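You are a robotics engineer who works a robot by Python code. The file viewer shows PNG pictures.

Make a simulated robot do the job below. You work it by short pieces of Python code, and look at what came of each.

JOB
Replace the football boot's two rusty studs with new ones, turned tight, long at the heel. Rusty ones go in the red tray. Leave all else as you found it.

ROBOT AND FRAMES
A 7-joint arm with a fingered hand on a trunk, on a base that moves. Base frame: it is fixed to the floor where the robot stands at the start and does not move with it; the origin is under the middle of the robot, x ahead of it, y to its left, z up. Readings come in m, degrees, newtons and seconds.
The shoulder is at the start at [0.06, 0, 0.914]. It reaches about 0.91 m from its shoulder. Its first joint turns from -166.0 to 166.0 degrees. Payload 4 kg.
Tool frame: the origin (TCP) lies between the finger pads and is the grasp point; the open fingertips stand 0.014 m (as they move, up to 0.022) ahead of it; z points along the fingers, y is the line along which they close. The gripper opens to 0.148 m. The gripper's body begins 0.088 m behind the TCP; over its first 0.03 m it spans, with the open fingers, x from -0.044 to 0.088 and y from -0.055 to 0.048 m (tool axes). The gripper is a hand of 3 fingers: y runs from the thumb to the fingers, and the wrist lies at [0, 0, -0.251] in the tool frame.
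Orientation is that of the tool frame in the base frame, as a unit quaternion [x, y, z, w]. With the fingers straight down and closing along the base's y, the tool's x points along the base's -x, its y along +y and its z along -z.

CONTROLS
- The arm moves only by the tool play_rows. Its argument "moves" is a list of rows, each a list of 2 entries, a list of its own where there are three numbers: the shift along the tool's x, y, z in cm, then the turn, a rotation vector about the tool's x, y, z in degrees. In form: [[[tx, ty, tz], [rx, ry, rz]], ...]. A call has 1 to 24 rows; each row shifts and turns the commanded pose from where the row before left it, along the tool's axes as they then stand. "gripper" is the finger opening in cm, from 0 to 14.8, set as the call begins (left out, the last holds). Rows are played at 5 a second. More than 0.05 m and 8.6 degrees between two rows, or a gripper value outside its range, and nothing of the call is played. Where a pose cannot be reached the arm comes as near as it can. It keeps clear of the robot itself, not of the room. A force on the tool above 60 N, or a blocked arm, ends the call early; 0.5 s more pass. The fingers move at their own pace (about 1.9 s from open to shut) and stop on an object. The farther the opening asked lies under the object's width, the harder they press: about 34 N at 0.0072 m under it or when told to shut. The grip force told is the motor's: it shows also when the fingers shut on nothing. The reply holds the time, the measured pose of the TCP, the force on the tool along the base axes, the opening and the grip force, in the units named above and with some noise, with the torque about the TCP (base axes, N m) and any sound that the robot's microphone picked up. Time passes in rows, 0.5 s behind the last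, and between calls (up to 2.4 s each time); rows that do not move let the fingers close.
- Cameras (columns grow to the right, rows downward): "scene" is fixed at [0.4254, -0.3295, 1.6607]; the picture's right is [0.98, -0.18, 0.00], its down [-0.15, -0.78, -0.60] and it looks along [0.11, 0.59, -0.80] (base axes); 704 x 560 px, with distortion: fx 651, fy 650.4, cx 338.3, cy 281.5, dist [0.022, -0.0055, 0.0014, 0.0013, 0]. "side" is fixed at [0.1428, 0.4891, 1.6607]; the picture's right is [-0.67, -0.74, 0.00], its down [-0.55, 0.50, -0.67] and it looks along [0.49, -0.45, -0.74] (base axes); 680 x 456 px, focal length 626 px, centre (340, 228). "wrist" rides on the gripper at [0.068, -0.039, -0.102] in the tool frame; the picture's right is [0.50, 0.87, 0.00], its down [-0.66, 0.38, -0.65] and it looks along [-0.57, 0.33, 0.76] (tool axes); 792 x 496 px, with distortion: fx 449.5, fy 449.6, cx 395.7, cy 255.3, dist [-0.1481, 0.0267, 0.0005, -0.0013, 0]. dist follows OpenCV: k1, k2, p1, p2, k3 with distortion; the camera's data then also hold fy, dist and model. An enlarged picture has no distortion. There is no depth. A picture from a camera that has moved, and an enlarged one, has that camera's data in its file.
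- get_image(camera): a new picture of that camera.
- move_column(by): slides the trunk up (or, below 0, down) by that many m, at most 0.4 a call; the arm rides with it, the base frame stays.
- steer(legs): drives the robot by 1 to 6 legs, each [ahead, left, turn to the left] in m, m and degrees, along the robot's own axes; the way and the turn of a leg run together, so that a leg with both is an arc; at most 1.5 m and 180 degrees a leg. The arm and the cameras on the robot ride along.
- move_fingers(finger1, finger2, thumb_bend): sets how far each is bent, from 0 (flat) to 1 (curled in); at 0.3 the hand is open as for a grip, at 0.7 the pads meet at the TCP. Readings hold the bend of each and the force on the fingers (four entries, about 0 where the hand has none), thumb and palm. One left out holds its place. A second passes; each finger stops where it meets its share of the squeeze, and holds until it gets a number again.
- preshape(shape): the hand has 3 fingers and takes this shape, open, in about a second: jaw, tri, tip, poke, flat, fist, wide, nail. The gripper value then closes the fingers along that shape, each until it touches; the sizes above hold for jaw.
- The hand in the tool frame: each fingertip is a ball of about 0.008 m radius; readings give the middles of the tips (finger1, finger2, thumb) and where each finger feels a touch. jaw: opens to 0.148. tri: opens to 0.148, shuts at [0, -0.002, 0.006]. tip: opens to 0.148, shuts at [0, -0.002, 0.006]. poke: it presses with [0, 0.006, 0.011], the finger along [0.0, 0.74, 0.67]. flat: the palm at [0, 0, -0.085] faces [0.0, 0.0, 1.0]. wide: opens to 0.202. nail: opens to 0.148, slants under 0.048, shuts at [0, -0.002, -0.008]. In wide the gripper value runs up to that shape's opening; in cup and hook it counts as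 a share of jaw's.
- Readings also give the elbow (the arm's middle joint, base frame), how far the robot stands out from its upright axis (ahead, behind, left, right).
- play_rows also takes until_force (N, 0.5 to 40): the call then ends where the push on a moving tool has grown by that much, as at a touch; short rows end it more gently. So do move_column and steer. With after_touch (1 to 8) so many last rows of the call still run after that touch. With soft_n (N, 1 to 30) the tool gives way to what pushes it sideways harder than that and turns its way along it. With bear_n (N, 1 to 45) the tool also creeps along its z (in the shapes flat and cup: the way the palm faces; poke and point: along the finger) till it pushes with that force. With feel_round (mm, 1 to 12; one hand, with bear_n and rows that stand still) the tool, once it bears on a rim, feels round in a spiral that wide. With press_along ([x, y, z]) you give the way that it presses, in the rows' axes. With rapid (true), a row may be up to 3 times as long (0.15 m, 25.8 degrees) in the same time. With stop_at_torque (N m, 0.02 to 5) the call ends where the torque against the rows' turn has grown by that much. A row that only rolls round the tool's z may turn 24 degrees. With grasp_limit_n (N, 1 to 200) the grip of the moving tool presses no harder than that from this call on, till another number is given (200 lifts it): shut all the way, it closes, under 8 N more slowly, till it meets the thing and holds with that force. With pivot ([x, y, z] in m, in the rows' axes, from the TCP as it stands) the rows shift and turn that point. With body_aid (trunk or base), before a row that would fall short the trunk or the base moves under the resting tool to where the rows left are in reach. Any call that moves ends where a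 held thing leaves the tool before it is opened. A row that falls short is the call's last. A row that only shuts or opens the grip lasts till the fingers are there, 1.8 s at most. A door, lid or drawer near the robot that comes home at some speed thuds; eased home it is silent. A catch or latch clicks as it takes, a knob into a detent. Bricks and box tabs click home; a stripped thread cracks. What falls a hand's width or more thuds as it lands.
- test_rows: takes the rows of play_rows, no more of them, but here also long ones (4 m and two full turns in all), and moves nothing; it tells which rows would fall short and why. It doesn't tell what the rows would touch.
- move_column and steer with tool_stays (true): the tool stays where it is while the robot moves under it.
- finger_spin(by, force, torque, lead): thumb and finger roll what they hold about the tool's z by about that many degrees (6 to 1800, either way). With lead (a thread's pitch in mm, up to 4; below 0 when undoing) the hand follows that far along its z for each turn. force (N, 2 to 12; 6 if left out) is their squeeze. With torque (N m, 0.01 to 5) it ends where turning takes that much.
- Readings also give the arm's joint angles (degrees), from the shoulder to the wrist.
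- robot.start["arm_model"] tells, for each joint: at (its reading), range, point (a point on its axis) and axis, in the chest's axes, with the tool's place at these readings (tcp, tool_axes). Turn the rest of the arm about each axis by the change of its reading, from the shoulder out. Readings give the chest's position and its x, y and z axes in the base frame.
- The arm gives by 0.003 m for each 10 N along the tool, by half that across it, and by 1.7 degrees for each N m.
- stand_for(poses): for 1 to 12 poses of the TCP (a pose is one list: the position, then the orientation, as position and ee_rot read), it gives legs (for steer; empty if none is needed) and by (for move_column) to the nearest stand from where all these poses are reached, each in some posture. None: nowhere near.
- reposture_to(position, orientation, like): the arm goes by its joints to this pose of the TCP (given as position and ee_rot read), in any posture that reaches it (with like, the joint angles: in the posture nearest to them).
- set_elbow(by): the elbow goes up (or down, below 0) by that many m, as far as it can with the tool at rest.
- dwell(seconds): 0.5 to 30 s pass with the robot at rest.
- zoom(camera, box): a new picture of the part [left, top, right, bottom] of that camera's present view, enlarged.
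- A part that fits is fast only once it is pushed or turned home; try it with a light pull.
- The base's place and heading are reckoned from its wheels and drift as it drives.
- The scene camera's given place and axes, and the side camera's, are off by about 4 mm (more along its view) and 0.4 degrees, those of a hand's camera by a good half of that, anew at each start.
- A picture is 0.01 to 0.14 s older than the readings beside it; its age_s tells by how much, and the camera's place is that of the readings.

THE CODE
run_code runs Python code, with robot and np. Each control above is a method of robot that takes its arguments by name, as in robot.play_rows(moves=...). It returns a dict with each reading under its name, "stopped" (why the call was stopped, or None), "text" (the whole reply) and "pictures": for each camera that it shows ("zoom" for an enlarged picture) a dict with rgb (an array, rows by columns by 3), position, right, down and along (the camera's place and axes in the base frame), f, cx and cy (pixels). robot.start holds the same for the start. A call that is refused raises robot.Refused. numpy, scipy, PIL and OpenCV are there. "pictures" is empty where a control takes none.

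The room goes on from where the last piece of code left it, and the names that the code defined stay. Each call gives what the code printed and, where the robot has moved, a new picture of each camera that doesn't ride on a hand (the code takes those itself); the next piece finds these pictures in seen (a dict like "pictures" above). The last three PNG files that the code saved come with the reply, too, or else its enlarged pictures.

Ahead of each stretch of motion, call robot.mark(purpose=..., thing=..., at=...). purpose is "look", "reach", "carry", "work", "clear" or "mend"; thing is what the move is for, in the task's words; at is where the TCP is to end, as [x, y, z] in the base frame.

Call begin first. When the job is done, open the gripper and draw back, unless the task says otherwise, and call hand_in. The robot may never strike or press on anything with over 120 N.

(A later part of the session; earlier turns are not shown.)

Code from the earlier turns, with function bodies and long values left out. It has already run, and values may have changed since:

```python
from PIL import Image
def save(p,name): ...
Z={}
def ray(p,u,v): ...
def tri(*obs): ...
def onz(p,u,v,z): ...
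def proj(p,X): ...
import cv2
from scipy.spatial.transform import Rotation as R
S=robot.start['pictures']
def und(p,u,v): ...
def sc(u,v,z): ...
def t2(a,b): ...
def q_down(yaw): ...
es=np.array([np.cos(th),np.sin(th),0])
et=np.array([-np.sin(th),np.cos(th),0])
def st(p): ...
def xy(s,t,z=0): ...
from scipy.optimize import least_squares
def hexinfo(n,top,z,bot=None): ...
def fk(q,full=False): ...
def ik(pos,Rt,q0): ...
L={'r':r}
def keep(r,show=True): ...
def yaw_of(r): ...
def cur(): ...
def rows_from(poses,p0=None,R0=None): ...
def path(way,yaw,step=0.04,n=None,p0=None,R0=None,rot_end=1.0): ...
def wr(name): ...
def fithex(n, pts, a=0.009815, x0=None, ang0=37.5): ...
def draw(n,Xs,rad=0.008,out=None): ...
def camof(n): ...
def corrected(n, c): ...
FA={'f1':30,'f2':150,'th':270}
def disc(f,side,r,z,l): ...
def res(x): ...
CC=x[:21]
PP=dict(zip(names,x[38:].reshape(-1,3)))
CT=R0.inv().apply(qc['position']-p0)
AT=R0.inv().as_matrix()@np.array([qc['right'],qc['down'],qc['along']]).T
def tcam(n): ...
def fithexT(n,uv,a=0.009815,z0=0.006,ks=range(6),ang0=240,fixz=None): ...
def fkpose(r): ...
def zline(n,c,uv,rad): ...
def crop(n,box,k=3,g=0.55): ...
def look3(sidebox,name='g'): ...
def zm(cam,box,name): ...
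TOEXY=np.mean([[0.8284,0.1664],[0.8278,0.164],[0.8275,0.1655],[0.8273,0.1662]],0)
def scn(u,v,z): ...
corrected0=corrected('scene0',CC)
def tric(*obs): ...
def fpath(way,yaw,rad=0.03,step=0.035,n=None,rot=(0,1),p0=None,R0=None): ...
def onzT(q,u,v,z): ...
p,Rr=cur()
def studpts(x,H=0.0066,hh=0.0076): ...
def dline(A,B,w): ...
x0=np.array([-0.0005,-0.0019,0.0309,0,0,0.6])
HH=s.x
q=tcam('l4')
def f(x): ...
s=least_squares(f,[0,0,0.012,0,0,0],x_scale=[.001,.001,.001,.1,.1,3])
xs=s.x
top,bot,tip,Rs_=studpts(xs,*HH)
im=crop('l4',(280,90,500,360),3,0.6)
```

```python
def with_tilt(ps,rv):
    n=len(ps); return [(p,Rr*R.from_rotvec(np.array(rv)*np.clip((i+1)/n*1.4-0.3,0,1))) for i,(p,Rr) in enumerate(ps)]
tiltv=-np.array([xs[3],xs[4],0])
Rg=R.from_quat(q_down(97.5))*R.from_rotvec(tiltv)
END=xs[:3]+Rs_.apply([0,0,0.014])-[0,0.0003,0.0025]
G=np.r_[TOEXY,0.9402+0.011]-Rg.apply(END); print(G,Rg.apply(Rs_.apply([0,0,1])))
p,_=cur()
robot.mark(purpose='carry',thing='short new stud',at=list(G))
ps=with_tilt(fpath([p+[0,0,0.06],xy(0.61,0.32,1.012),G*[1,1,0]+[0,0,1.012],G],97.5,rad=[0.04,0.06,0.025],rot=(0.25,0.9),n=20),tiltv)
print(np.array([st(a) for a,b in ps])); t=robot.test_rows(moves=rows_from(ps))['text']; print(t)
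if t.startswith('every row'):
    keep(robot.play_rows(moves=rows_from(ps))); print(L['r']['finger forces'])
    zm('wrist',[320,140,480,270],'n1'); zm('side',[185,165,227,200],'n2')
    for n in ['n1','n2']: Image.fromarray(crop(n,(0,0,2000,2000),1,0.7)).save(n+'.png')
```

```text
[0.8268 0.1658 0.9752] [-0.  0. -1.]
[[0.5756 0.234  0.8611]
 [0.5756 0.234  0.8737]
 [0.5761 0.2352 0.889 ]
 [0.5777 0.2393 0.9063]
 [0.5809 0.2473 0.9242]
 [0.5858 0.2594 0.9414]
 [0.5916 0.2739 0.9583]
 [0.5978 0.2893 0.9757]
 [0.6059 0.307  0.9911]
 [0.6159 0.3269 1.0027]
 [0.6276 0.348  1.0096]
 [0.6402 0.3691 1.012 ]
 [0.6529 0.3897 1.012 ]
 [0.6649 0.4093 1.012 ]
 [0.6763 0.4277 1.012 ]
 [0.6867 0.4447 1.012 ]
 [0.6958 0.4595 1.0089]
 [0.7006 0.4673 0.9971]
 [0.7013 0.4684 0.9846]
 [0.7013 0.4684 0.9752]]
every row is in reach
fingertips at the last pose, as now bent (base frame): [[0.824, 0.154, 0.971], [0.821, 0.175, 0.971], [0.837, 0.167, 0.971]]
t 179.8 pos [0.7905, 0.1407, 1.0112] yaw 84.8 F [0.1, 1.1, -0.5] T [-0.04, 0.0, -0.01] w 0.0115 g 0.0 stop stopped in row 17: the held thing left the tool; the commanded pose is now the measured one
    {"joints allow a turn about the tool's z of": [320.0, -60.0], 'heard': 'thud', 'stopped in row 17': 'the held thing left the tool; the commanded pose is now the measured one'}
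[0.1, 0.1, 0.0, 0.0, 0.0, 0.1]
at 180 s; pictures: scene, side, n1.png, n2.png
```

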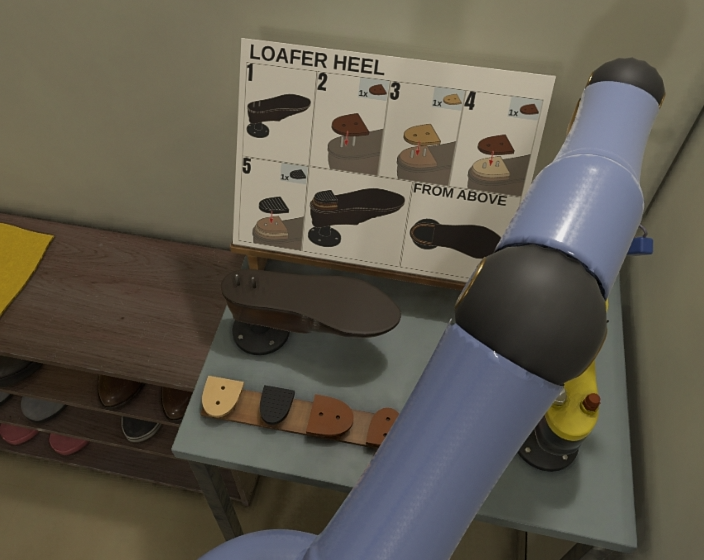

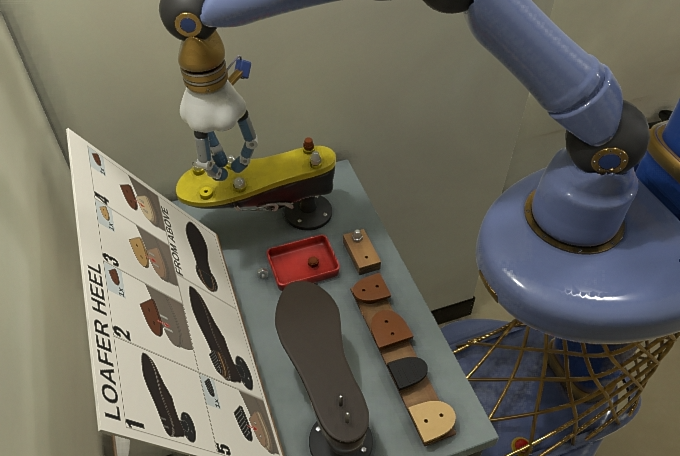

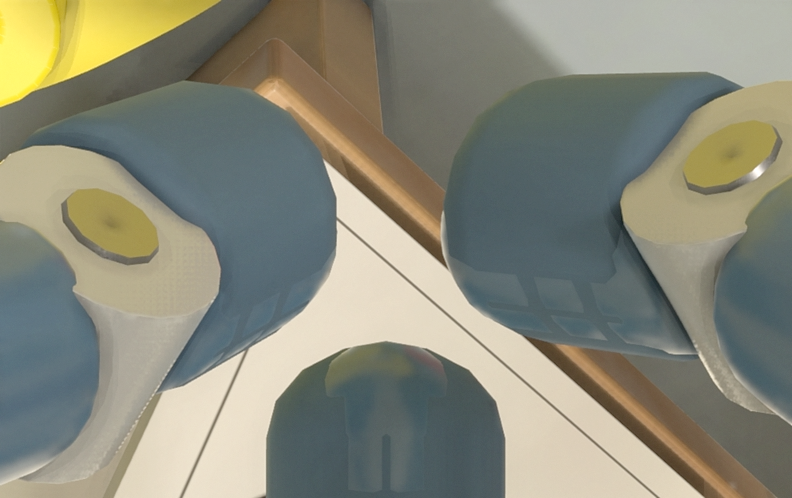

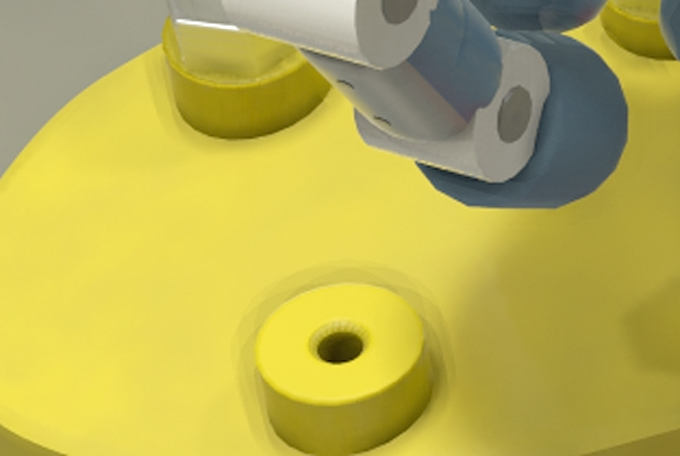

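```python
zm('side',[249,262,277,284],'o1'); Image.fromarray(crop('o1',(0,0,2000,2000),1,0.7)).save('o1.png')
zm('side',[215,215,345,305],'o2'); wr('w5')
```

```text
at 180 s; pictures: o1.png, o2.png, w5.png
```

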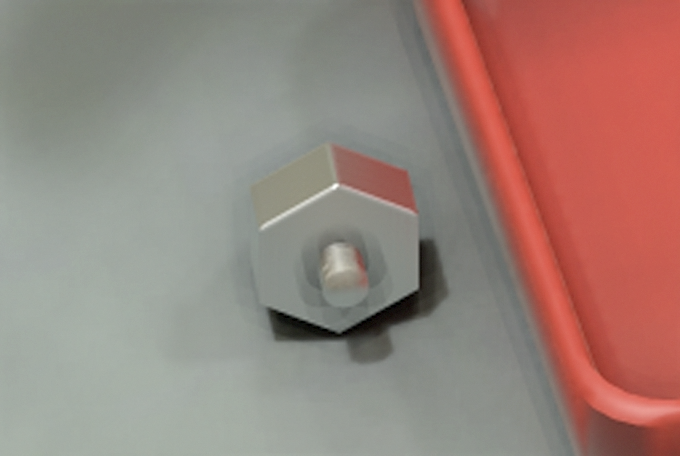

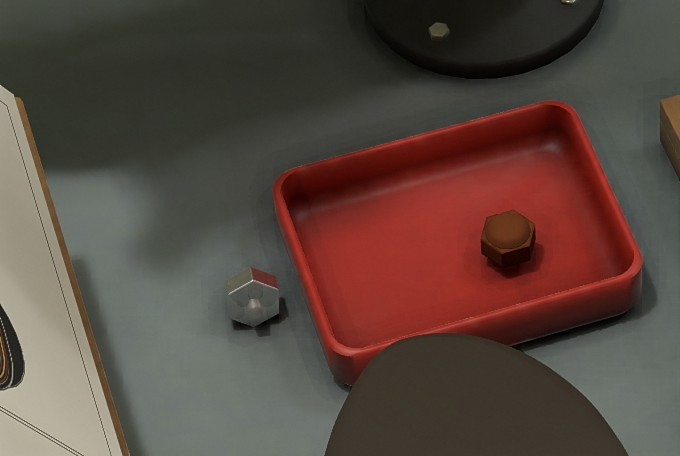

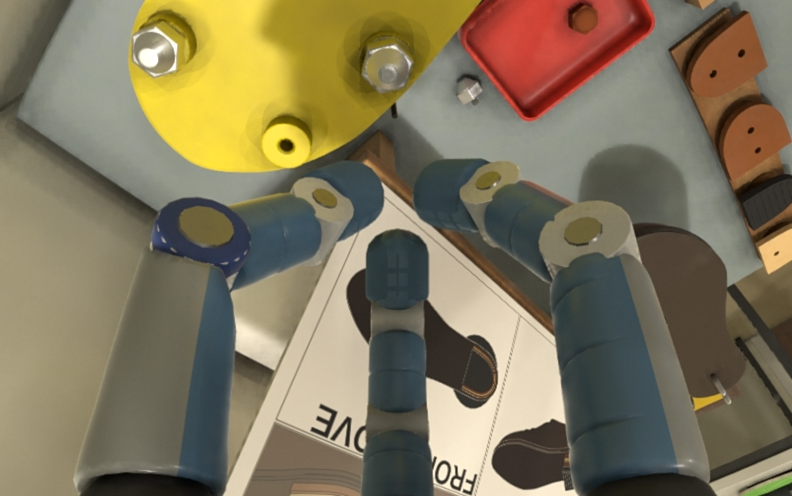

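```python
zm('wrist',[429,65,509,115],'o3'); Image.fromarray(crop('o3',(0,0,2000,2000),1,0.7)).save('o3.png')
print(L['r']['text'])
```

```text
clock: 179.8
position: [0.7905, 0.1407, 1.0112]
ee_rot: [-0.674, 0.739, 0.008, -0.022]
ft_force: [0.1, 1.1, -0.5]
torque: [-0.04, 0.0, -0.01]
width: 0.0115
grip_force: 0.0
shape: tip
bend: [0.67, 0.67, 0.67]
finger forces: [0.1, 0.1, 0.0, 0.0, 0.0, 0.1]
fingertips: [[0.012, 0.0071, 0.0065], [-0.0118, 0.0076, 0.0063], [0.0001, -0.0142, 0.0061]]
joint angles: [31.4, 41.7, 18.1, 63.3, -10.9, 79.0, -121.8]
elbow: [0.604, -0.11, 1.3002]
joints allow a turn about the tool's z of: [320.0, -60.0]
trunk travel left (down, up): [-0.509, 0.081]
robot x, y, heading: [0.3862, -0.3225, 68.2]
stands out: [0.638, 0.307, 0.328, 0.293]
chest position: [0.3852, -0.3222, 1.073]
chest axes: [[0.3751, 0.927, -0.0008], [-0.927, 0.3751, 0.0003], [0.0005, 0.0006, 1.0]]
heard: thud
stopped in row 17: the held thing left the tool; the commanded pose is now the measured one
at 180 s; pictures: o3.png
```

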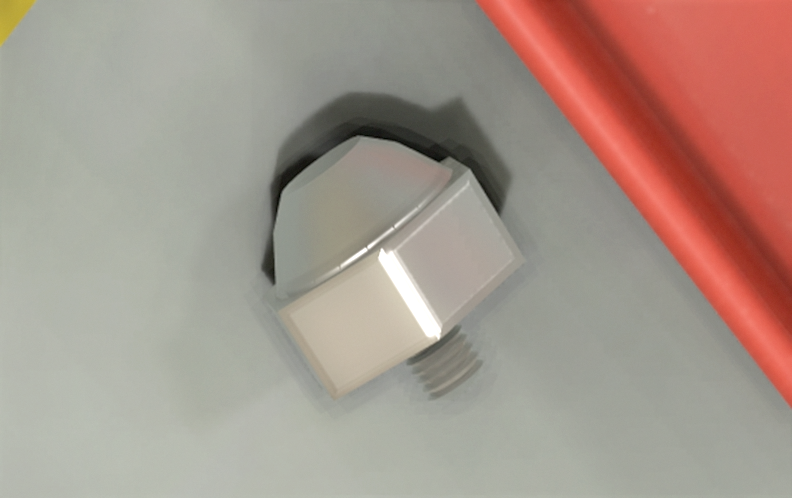

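```python
def wcam(n,r=None):
    r=r or L['r']; p=np.array(r['position']); Rr=R.from_quat(r['ee_rot']); q=dict(Z[n]); A=Rr.as_matrix()@AT
    q.update(position=p+Rr.apply(CT),right=A[:,0],down=A[:,1],along=A[:,2]); return q
qw=wcam('o3'); qs=corrected('o1',CC)
def lying(x):
    az,el,sp=np.radians(x[3:6]); ax=np.array([np.cos(az)*np.cos(el),np.sin(az)*np.cos(el),np.sin(el)])  # towards thread
    e1=np.cross([0,0,1],ax); e1/=np.linalg.norm(e1); e2=np.cross(ax,e1)
    c=lambda k,d: x[:3]+ax*d+0.009815*(np.cos(sp+k*np.pi/3)*e2+np.sin(sp+k*np.pi/3)*e1)
    return ax,c
def f(x):
    ax,c=lying(x); o=[]
    for k,uv in zip([0,1,2,3,4,5],[(337,185),(417,213),(418,290),(340,333),(261,303),(260,230)]): o.append(proj(qs,c(k,0.004))-uv)
    for k,uv in zip([0,1,5],[(329,145),(409,172),(252,188)]): o.append(proj(qs,c(k,-0.004))-uv)
    o.append(proj(qs,x[:3]+ax*(0.004+x[6]))-[345,286])
    sh=np.array([x[7],x[8]])
    for k,d,uv in [(0,-.004,(381,249)),(0,.004,(441,337)),(5,-.004,(277,313)),(5,.004,(334,400)),(1,-.004,(468,168)),(1,.004,(525,260))]: o.append((proj(qw,c(k,d))-uv+sh)*0.7)
    o.append(sh/15); o.append([(x[2]-0.8077)/0.0007])
    return np.concatenate(o)
s=least_squares(f,[0.71,0.15,0.808,150,0,0,0.006,0,0],x_scale=[.001,.001,.001,3,3,3,.001,5,5]); xl=s.x; print(xl,np.round(s.fun,1)); print('st',st(xl[:3]),'thread dir (table angle)',xl[3]+22.4)
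q2=corrected('o2',CC)
for uv in [(277,200),(300,262),(329,342)]: print('tray outer rim',st(onz(q2,*uv,0.8185)))
for uv in [(20,100),(128,456)]: print('easel',[st(onz(q2,*uv,z)) for z in (0.83,0.85)])
print('easel leg',st(scn(482,315,0.8)),'ledge end',st(tri((corrected0,*und(S['scene'],508,294)),(corrected('o2',CC),21,100))[0]))
print('boot base',[st(scn(*uv,0.805)) for uv in [(513,437),(547,470),(580,443),(530,412)]])
print('loafer outline',[st(scn(*uv,0.915)) for uv in [(400,316),(385,295),(350,281),(380,333),(350,335)]])
print('strip',[st(scn(*uv,0.81)) for uv in [(400,451),(405,420),(385,408)]])
```

```text
[  0.722    0.1466   0.8075 151.6758  14.8104   7.0587   0.0047   4.6318
   3.7919] [ 1.7  0.5  1.6  2.3  1.1 -0.7  0.3  0.8 -0.6  1.7 -0.8  0.5 -0.5 -3.1
 -0.9 -0.4 -2.4 -1.4  0.4 -0.1  0.1 -2.4 -1.2  0.8 -0.3 -0.5  0.2  1.6
  0.7  0.1  0.6  0.5  0.3  0.3 -0.3]
st [0.6116 0.4107 0.8075] thread dir (table angle) 174.0757896302948
tray outer rim [0.6406 0.3928 0.8185]
tray outer rim [0.6119 0.3929 0.8185]
tray outer rim [0.5762 0.3931 0.8185]
easel [array([0.7052, 0.4661, 0.83  ]), array([0.6869, 0.4672, 0.85  ])]
easel [array([0.5463, 0.4669, 0.83  ]), array([0.5319, 0.468 , 0.85  ])]
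easel leg [0.6289 0.4846 0.8   ] ledge end [0.6535 0.4685 0.8858]
boot base [array([0.6843, 0.2822, 0.805 ]), array([0.7309, 0.2436, 0.805 ]), array([0.7752, 0.2922, 0.805 ]), array([0.7066, 0.3256, 0.805 ])]
loafer outline [array([0.5036, 0.377 , 0.915 ]), array([0.4776, 0.4085, 0.915 ]), array([0.4242, 0.4231, 0.915 ]), array([0.481 , 0.3438, 0.915 ]), array([0.4416, 0.3325, 0.915 ])]
strip [array([0.5329, 0.2278, 0.81  ]), array([0.5333, 0.2747, 0.81  ]), array([0.5027, 0.2874, 0.81  ])]
at 180 s; pictures: none, as the robot has not moved
```

```python
zm('scene',[440,255,540,335],'p1'); zm('side',[165,180,265,300],'p2'); zm('wrist',[330,60,560,330],'p3')
for n in ['p1','p2','p3']: Image.fromarray(crop(n,(0,0,2000,2000),1,0.7)).save(n+'.png')
```

```text
at 180 s; pictures: p1.png, p2.png, p3.png
```

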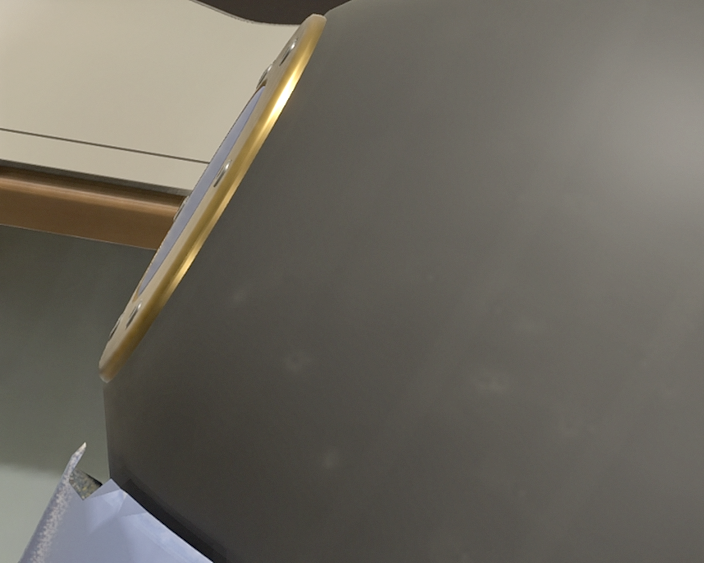

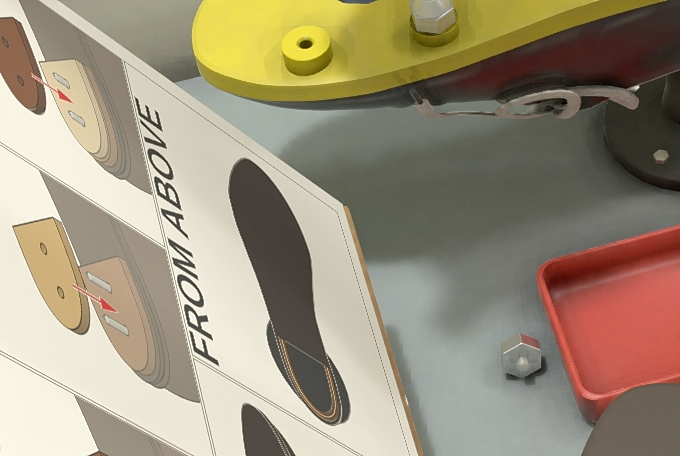

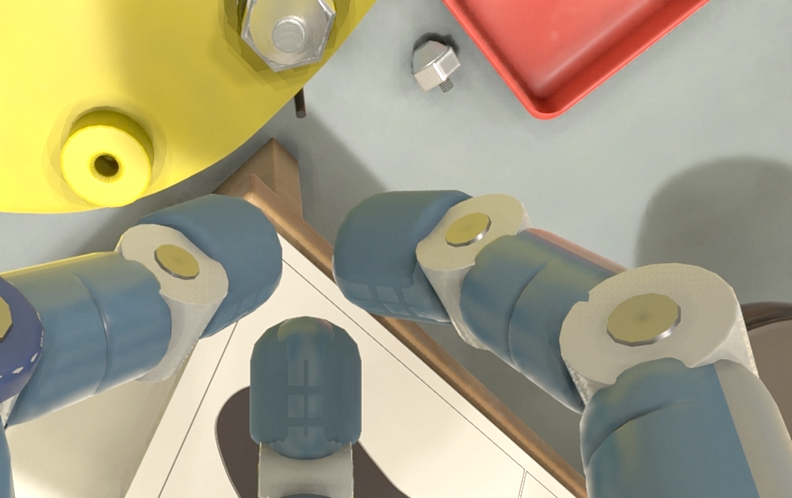

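```python
qw3=wcam('p3'); qs2=corrected('p2',CC)
print('ledge top corner',[st(tri((qs2,347,206),(qw3,*uv))[0]) for uv in [(252,193),(253,175)]],tri((qs2,347,206),(qw3,252,193))[1])
im=np.asarray(S['scene']['rgb'])[255:335,450:550]; Image.fromarray(cv2.resize(np.clip((im/255.)**0.6*255,0,255).astype(np.uint8),None,fx=8,fy=8,interpolation=cv2.INTER_CUBIC)).save('q1.png')
print('lace tip',st(tri((qs2,415,95),(qw3,302,114))[0]),tri((qs2,415,95),(qw3,302,114))[1])
for uv in [(509,291),(508,296),(510,287)]:
    print(uv,[ (st(a).round(4),e) for a,e in [tri((corrected0,*und(S['scene'],*uv)),(qw3,*w)) for w in [(252,193),(253,175)]]])
print('leg foot',st(onz(qw3,273,140,0.7995)),st(onz(qw3,297,163,0.7995)))
```

```text
ledge top corner [array([0.6539, 0.4688, 0.8872]), array([0.6569, 0.4672, 0.8831])] [0.2, 0.2]
lace tip [0.6741 0.4298 0.9227] [0.3, 0.3]
(509, 291) [(array([0.6541, 0.4686, 0.8905]), [1.4, 1.4]), (array([0.6557, 0.4668, 0.8891]), [4.2, 4.2])]
(508, 296) [(array([0.6531, 0.4689, 0.8822]), [1.7, 1.7]), (array([0.6547, 0.4674, 0.8803]), [1.1, 1.1])]
(510, 287) [(array([0.6551, 0.468 , 0.8976]), [3.9, 3.9]), (array([0.6567, 0.4661, 0.8965]), [6.6, 6.6])]
leg foot [0.6316 0.4789 0.7995] [0.6169 0.4789 0.7995]
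at 180 s; pictures: q1.png
```

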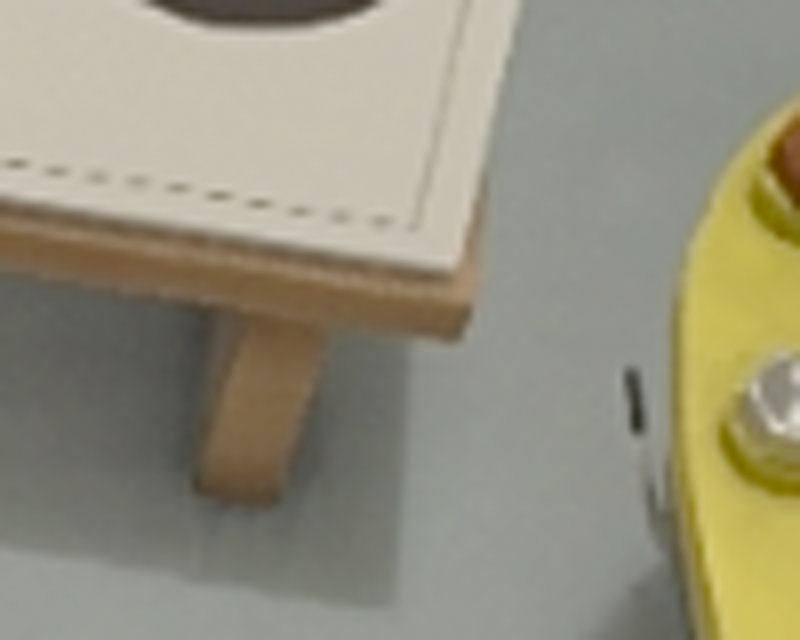

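```python
def hand_spheres(Rs3):
    out=[]
    for f,Rr in zip(['f1','f2','th'],Rs3):
        a=np.radians(FA[f]); e=np.array([np.cos(a),np.sin(a),0]); z=np.array([0,0,1.]); d=Rr-0.0255
        if f=='th': ch=[(Rr,0.006,.0093),(0.0363+d,-0.015,.0098),(0.0555+.7*d,-0.041,.012),(0.037,-0.098,.011)]
        else: ch=[(Rr,0.006,.0093),(0.0413+d,-0.0086,.0098),(0.0532+.7*d,-0.0412,.011),(0.037,-0.098,.011)]
        for i in range(3):
            for u in np.linspace(0,1,6):
                r_,z_,rad=(1-u)*np.array(ch[i])+u*np.array(ch[i+1]); out.append((f+str(i),e*r_+z*z_,rad))
    for z_ in np.linspace(-0.10,-0.25,9):
        for a in np.linspace(0,2*np.pi,12,endpoint=False): out.append(('palm',np.array([np.cos(a),np.sin(a),0])*(0.036 if z_>-0.145 else 0.027)+[0,0,z_],0.013))
    e=np.array([0.866,-0.5,0]); l=np.array([0.5,0.866,0])
    for r_,z_ in [(0.08,-0.103),(0.094,-0.118),(0.06,-0.125)]:
        for k in (-1,1): out.append(('cam',e*r_+l*0.005*k+[0,0,z_],0.012))
    return [o[0] for o in out],np.array([o[1] for o in out]),np.array([o[2] for o in out])
def box(lo,hi):
    lo,hi=np.array(lo),np.array(hi)
    return lambda X:(lambda d:np.linalg.norm(np.maximum(d,0),axis=1)+np.minimum(d.max(1),0))(np.maximum(lo-X,X-hi))
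def cyl(c,r,z0,z1):
    return lambda X:(lambda d:np.linalg.norm(np.maximum(d,0),axis=1)+np.minimum(d.max(1),0))(np.c_[np.hypot(X[:,0]-c[0],X[:,1]-c[1])-r,np.maximum(z0-X[:,2],X[:,2]-z1)])
def poster(X):
    Y=np.c_[X[:,0],(X[:,1]-0.472)*0.5+(X[:,2]-0.893)*0.866,(X[:,1]-0.472)*0.866-(X[:,2]-0.893)*0.5]; return box([0.23,0,0],[0.654,0.30,0.015])(Y)
def obstacles(dt=0):
    return {'table':box([0.22,0.163,0.7],[0.84,0.66,0.7997]),'ledge':box([0.23,0.467,0.876],[0.657,0.5,0.888]),'poster':poster,
    'trayB':box([0.565,0.3895+dt,0.8],[0.6525,0.3935+dt,0.8195]),'trayF':box([0.565,0.2835+dt,0.8],[0.6525,0.2875+dt,0.8195]),
    'trayL':box([0.565,0.2835+dt,0.8],[0.569,0.3935+dt,0.8195]),'trayR':box([0.6485,0.2835+dt,0.8],[0.6525,0.3935+dt,0.8195]),
    'block':box([0.557,0.2135,0.8],[0.637,0.255,0.8203]),'long':cyl((0.619,0.235),0.0098,0.82,0.841),'strip':box([0.24,0.225,0.8],[0.534,0.29,0.816]),
    'bootF':box([0.682,0.40,0.885],[0.78,0.495,0.933]),'bootR':box([0.687,0.228,0.86],[0.765,0.40,0.933]),
    'loafer':cyl((0.462,0.38),0.043,0.875,0.92),'loafer2':box([0.24,0.33,0.86],[0.45,0.425,0.925]),'wall':box([0.86,-0.27,0],[1,0.7,2]),
    'toeR':cyl(st(PP['toeR']),0.0105,0.93,0.956),'midL':cyl(st(PP['midL']),0.0105,0.93,0.956),'midR':cyl(st(PP['midR']),0.0105,0.93,0.956),'heelL':cyl(st(PP['heelL']),0.0105,0.93,0.963)}
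TB=np.array([es,et,[0,0,1]])
def clear(poses,Rs3,dt=0,lim=0.012,skip=()):
    if np.isscalar(Rs3): Rs3=[Rs3]*3
    nm,C,rad=hand_spheres(Rs3); ob=obstacles(dt); best={}
    for i,(p,Rr) in enumerate(poses):
        X=(Rr.apply(C)+p)@TB.T
        for k,fn in ob.items():
            if k in skip: continue
            d=fn(X)-rad; j=d.argmin()
            if d[j]<lim and (k not in best or d[j]<best[k][0]): best[k]=(d[j],nm[j],i)
    print({k:(round(v[0]*1000,1),v[1],v[2]) for k,v in best.items()})
def dense(poses,p0=None,R0=None,k=4):
    if p0 is None: p0,R0=cur()
    out=[]
    for p,Rr in poses:
        rv=(R0.inv()*Rr).as_rotvec()
        out+=[(p0+(p-p0)*u,R0*R.from_rotvec(rv*u)) for u in np.linspace(0,1,k+1)[1:]]; p0,R0=p,Rr
    return out
A1=xy(0.607,0.388,0.823)
ps=fpath([xy(0.607,0.383,1.0),A1+[0,0,0.012]],-22.4,rad=0.04,rot=(0,0.55),n=24)
clear(dense(ps),0.034,lim=0.02); print(robot.test_rows(moves=rows_from(ps))['text'])
Rp=R.from_quat(q_down(-22.4))
clear([(A1,Rp)],0.034,lim=0.02); clear([(A1-et*0.0295,Rp)],0.034,dt=-0.026,lim=0.02)
Rq=R.from_quat(q_down(61.7)); HC=xl[:3]*[1,1,0]+Rq.apply([0,-0.0095,0])
for z in [0.86,0.85,0.84,0.83,0.82,0.815]: print(z,end=' '); clear([(HC+[0,0,z],Rq)],0.023,dt=-0.026)
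```

```text
{'midL': (np.float64(19.1), 'f21', 60), 'bootF': (np.float64(12.8), 'f21', 74), 'trayB': (np.float64(5.6), 'f20', 95), 'trayL': (np.float64(7.9), 'f10', 95), 'trayR': (np.float64(9.9), 'f20', 95), 'table': (np.float64(20.0), 'f10', 95)}
every row is in reach
fingertips at the last pose, as now bent (base frame): [[0.701, 0.139, 0.83], [0.723, 0.13, 0.83], [0.704, 0.115, 0.83]]
{'table': (np.float64(8.0), 'f10', 0), 'trayB': (np.float64(2.2), 'f20', 0), 'trayL': (np.float64(4.9), 'f10', 0), 'trayR': (np.float64(6.7), 'f20', 0), 'bootF': (np.float64(18.2), 'f22', 0)}
{'table': (np.float64(8.0), 'f10', 0), 'trayB': (np.float64(-1.3), 'f10', 0), 'trayL': (np.float64(1.8), 'f10', 0), 'trayR': (np.float64(3.9), 'f20', 0), 'bootR': (np.float64(17.8), 'f21', 0)}
0.86 {'ledge': (np.float64(3.6), 'f21', 0), 'poster': (np.float64(6.4), 'f21', 0), 'bootF': (np.float64(-4.5), 'th1', 0), 'bootR': (np.float64(1.1), 'th1', 0), 'midL': (np.float64(10.8), 'th2', 0)}
0.85 {'ledge': (np.float64(-0.2), 'f21', 0), 'poster': (np.float64(4.5), 'f21', 0), 'bootF': (np.float64(-4.5), 'th1', 0), 'bootR': (np.float64(1.1), 'th1', 0)}
0.84 {'ledge': (np.float64(-0.6), 'f21', 0), 'poster': (np.float64(7.0), 'f22', 0), 'bootF': (np.float64(-3.5), 'th1', 0), 'bootR': (np.float64(1.1), 'th1', 0)}
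0.83 {'ledge': (np.float64(0.4), 'f21', 0), 'poster': (np.float64(9.7), 'f22', 0), 'trayB': (np.float64(11.1), 'f10', 0), 'bootF': (np.float64(-0.7), 'th2', 0), 'bootR': (np.float64(1.1), 'th1', 0)}
0.82 {'table': (np.float64(5.0), 'f10', 0), 'ledge': (np.float64(2.4), 'f22', 0), 'poster': (np.float64(11.5), 'f22', 0), 'trayB': (np.float64(4.3), 'f10', 0), 'bootF': (np.float64(2.6), 'th2', 0), 'bootR': (np.float64(1.1), 'th1', 0)}
0.815 {'table': (np.float64(-0.0), 'f10', 0), 'ledge': (np.float64(4.5), 'f22', 0), 'trayB': (np.float64(1.7), 'f10', 0), 'bootF': (np.float64(3.8), 'th2', 0), 'bootR': (np.float64(1.7), 'th1', 0)}
at 180 s; pictures: scene, side
```

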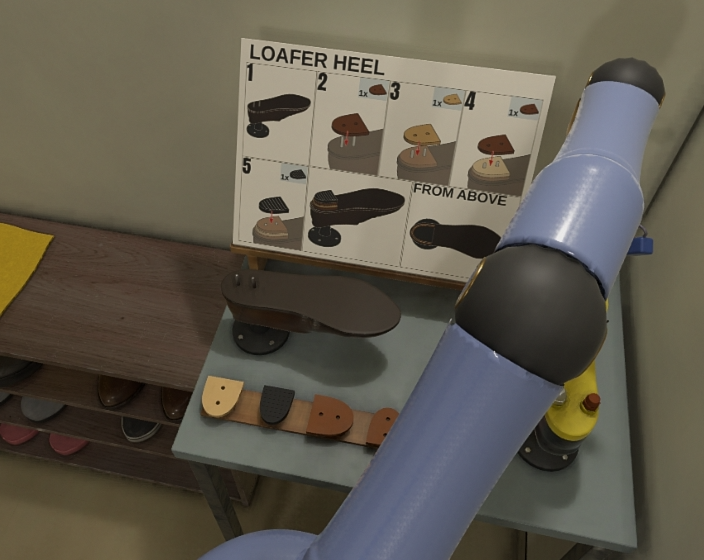

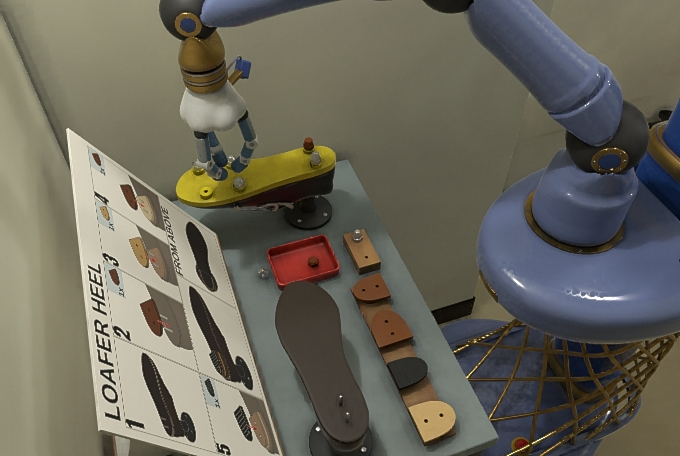

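```python
robot.mark(purpose='mend',thing='red tray, to make room at the fallen stud',at=list(A1))
ps=fpath([xy(0.607,0.383,1.0),A1+[0,0,0.014]],-22.4,rad=0.04,rot=(0,0.55),n=24)
keep(robot.play_rows(moves=rows_from(ps),gripper=5.2)); print(st(L['r']['position']),L['r']['fingertips'])
wr('w6'); zm('side',[235,220,335,295],'r2')
```

```text
t 185.3 pos [0.7097, 0.1275, 0.8369] yaw -22.6 F [0.4, 0.0, 0.3] T [-0.02, 0.02, -0.02] w 0.0519 g 0.0 stop None
    {"joints allow a turn about the tool's z of": [230.0, -200.0]}
[0.6076 0.3883 0.8369] [[0.0297, 0.0173, 0.0062], [-0.0305, 0.0165, 0.0063], [-0.0007, -0.0346, 0.0061]]
at 185 s; pictures: scene, side, w6.png, r2.png
```

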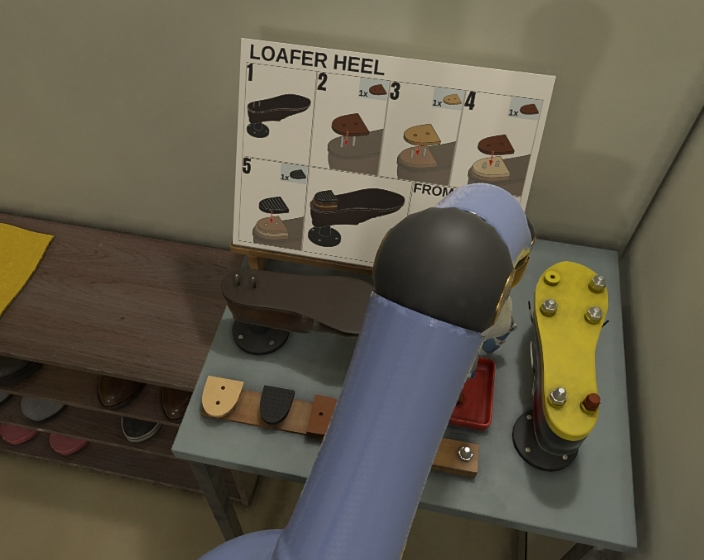

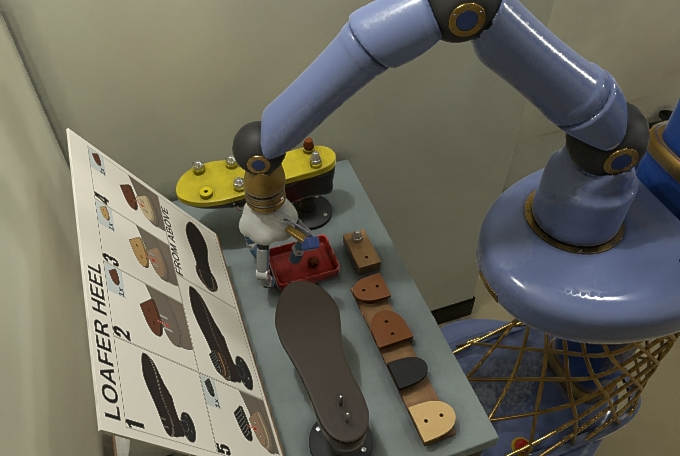

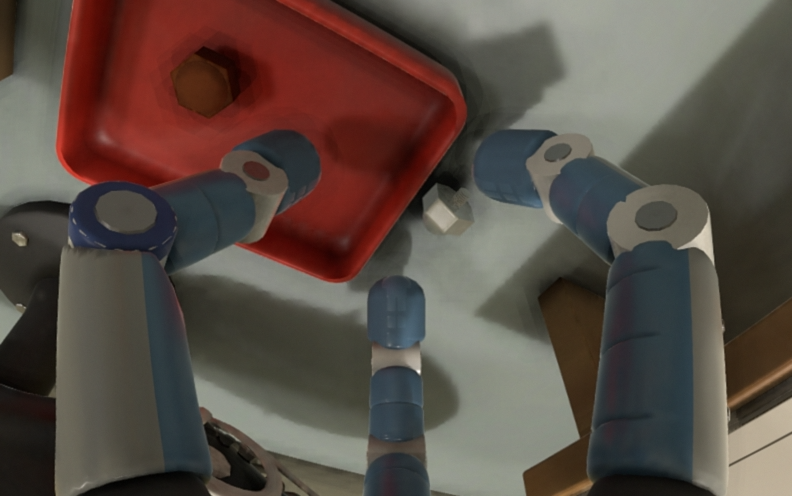

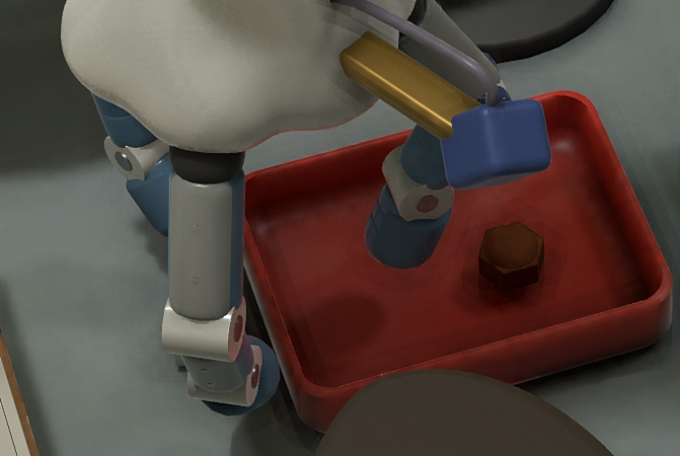

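```python
DZ=np.array([0,0,0.0025])   # wrist model sees things 2.5 mm too low
qw=wcam('w6')
for uv in [(452,143),(362,272)]: print('tray rim',st(onz(qw,*und(qw,*uv),0.8195-0.0025)))
print('stud',st(onz(qw,*und(qw,448,210),0.8088-0.0025)))
zm('wrist',[405,170,495,246],'r3'); Image.fromarray(crop('r3',(0,0,2000,2000),1,0.6)).save('r3.png'); RR3=L['r']
```

```text
tray rim [0.5825 0.3922 0.817 ]
tray rim [0.6422 0.3926 0.817 ]
stud [0.609  0.4096 0.8063]
at 185 s; pictures: r3.png
```

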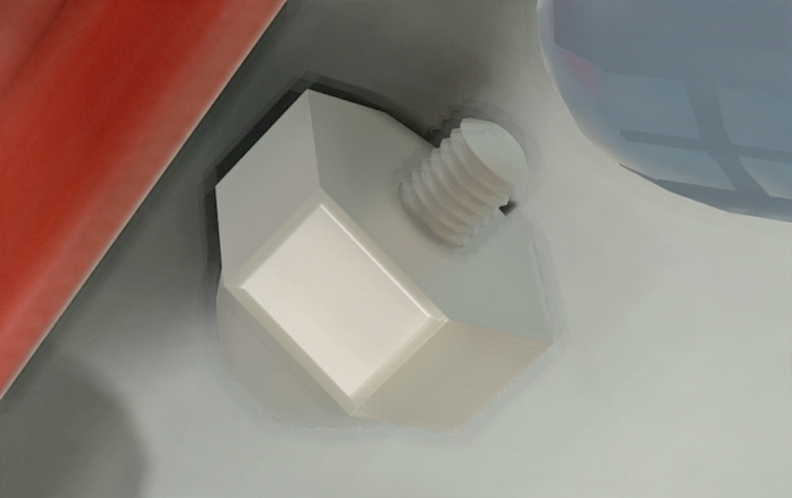

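```python
qw=wcam('r3',RR3)
def f(x):
    ax,c=lying(x)
    return np.concatenate([proj(qw,c(k,d))-uv for k,d,uv in [(0,.004,(448,319)),(1,.004,(322,187)),(2,.004,(308,89)),(5,.004,(553,342)),(0,-.004,(352,416)),(1,-.004,(223,286)),(2,-.004,(215,187)),(5,-.004,(457,432))]]+[proj(qw,x[:3]+ax*(0.004+x[6]))-[494,160]])
s=least_squares(f,xl[:7],x_scale=[.001,.001,.001,3,3,3,.001]); xl2=s.x; print(xl2,st(xl2[:3]),np.round(s.fun,1))
p,Rr=cur()
robot.mark(purpose='mend',thing='red tray, to make room at the fallen stud',at=list(A1-et*0.03))
way=[p-[0,0,0.007],p-[0,0,0.0135]-et*0.001]+[p-[0,0,0.014]-et*d for d in (0.006,0.012,0.018,0.024,0.0292)]
keep(robot.play_rows(moves=rows_from([(w,Rr) for w in way]),until_force=6)); print(st(L['r']['position']),L['r']['finger forces'])
wr('w7'); zm('side',[235,215,395,305],'r2')
```

```text
[  0.7203   0.1472   0.8044 150.128    0.0469  -0.2742   0.0049] [0.6099 0.4106 0.8044] [ 1.9  1.2 -0.8  0.4 -0.1  0.6  1.   1.1 -1.6 -0.6  2.2 -0.1  1.6 -0.9
 -0.9  1.7 -3.3 -3.3]
t 187.3 pos [0.6989, 0.1022, 0.823] yaw -22.4 F [-0.5, 1.5, -0.6] T [0.05, 0.01, 0.0] w 0.0519 g 0.1 stop None
    {"joints allow a turn about the tool's z of": [230.0, -200.0]}
[0.6072 0.3608 0.823 ] [0.1, 0.1, 0.0, 0.0, 0.1, 0.0]
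at 187 s; pictures: scene, side, w7.png, r2.png
```

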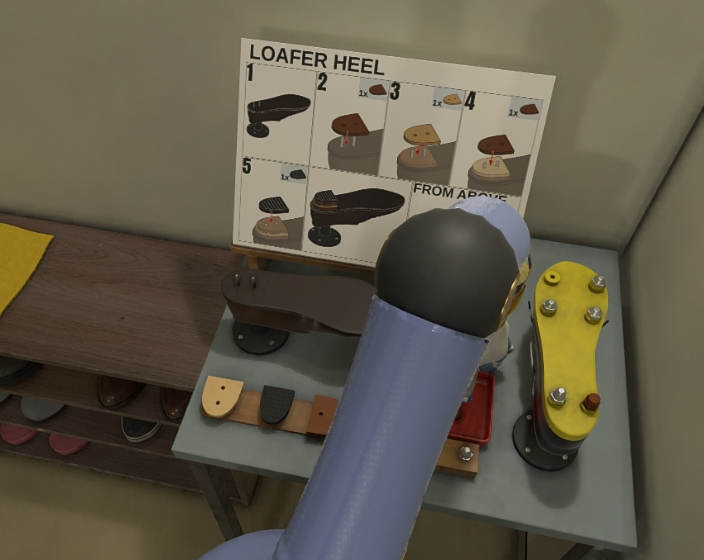

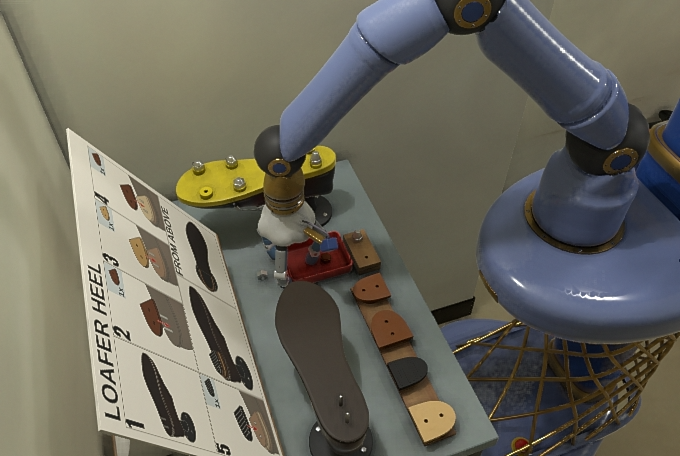

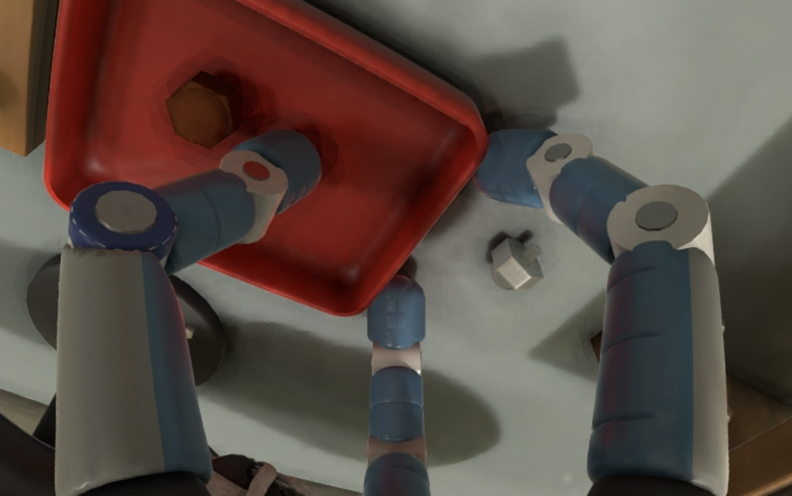

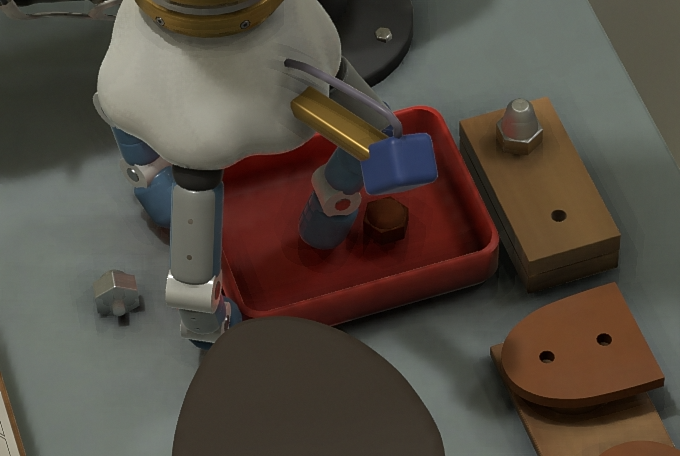

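```python
qw=wcam('w7')
print([st(onz(qw,*und(qw,*uv),0.817)) for uv in [(468,180),(420,240)]])
STUD=xl2[:3]*[1,1,0]+[0,0,0.808]
Rq=R.from_quat(q_down(60.1)); HC=STUD*[1,1,0]+Rq.apply([0,-0.009,0]); print(st(HC))
_ob=obstacles
def obstacles(dt=0):
    o=_ob(dt)
    if STUD is not None: c=st(STUD); o['stud']=lambda X:np.linalg.norm(X-c,axis=1)-0.0098
    return o
p,_=cur(); H1=HC-es*0.009-et*0.005+[0,0,0.835]
ps=fpath([p+et*0.004+[0,0,0.026],HC-es*0.010-et*0.016+[0,0,0.851],H1],60.1,rad=[0.012,0.01],rot=(0.25,0.85),n=17)
clear(dense(ps)[4:],0.023,dt=-0.025)
clear(dense([(HC-es*0.006-et*0.001+[0,0,0.826],Rq),(HC-es*0.001+[0,0,0.819],Rq),(HC+[0,0,0.8155],Rq)],H1,Rq),0.023,dt=-0.025)
print(robot.test_rows(moves=rows_from(ps))['text'])
```

```text
[array([0.5843, 0.3698, 0.817 ]), array([0.6092, 0.3695, 0.817 ])]
[0.6188 0.4094 0.    ]
{'table': (np.float64(10.7), 'f20', 0), 'trayB': (np.float64(-5.1), 'f10', 0), 'trayL': (np.float64(6.5), 'f10', 0), 'trayR': (np.float64(8.7), 'f20', 0), 'ledge': (np.float64(4.1), 'f21', 63), 'bootF': (np.float64(8.5), 'th1', 55), 'stud': (np.float64(8.2), 'f20', 63), 'bootR': (np.float64(11.9), 'th1', 63)}
{'ledge': (np.float64(2.2), 'f22', 6), 'trayB': (np.float64(1.3), 'f10', 11), 'bootF': (np.float64(5.9), 'th2', 10), 'bootR': (np.float64(3.5), 'th1', 11), 'stud': (np.float64(1.0), 'f20', 11), 'poster': (np.float64(10.6), 'f22', 3), 'table': (np.float64(0.5), 'f10', 11)}
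every row is in reach
fingertips at the last pose, as now bent (base frame): [[0.688, 0.124, 0.83], [0.718, 0.175, 0.83], [0.747, 0.123, 0.83]]
at 187 s; pictures: scene, side
```

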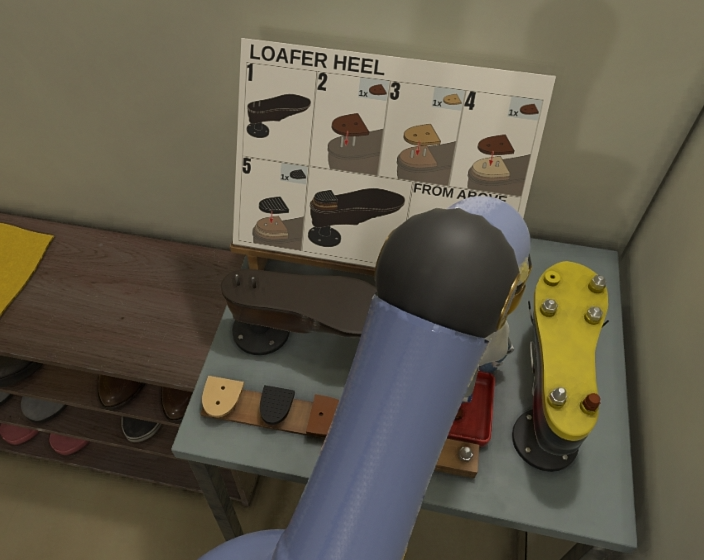

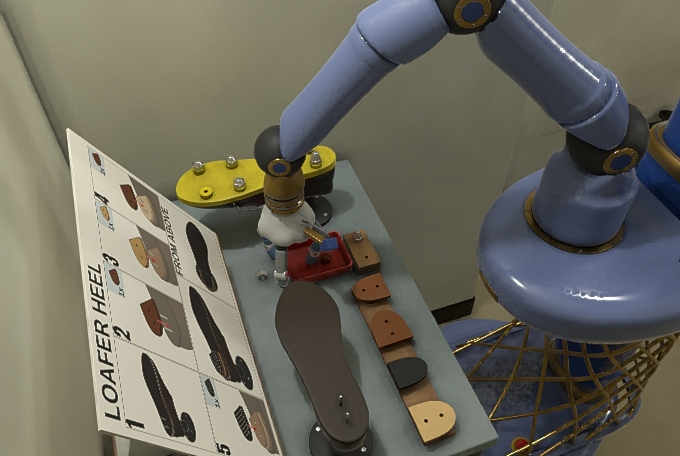

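```python
robot.mark(purpose='mend',thing='fallen short stud',at=list(H1))
keep(robot.play_rows(moves=rows_from(ps),gripper=3.1)); print(st(L['r']['position']),L['r']['fingertips'])
wr('w8'); zm('wrist',[350,130,550,290],'s1'); Image.fromarray(crop('s1',(0,0,2000,2000),1,0.6)).save('s1.png'); zm('side',[235,215,395,305],'r2'); RS1=L['r']
```

```text
t 191.0 pos [0.7172, 0.1411, 0.8353] yaw 59.7 F [-0.2, 0.9, 0.5] T [-0.03, 0.01, -0.01] w 0.0309 g 0.0 stop None
    {"joints allow a turn about the tool's z of": [310.0, -110.0]}
[0.6093 0.4038 0.8353] [[0.0199, 0.0106, 0.0063], [-0.0204, 0.0117, 0.0059], [-0.0004, -0.0246, 0.0066]]
at 191 s; pictures: scene, side, w8.png, s1.png, r2.png
```

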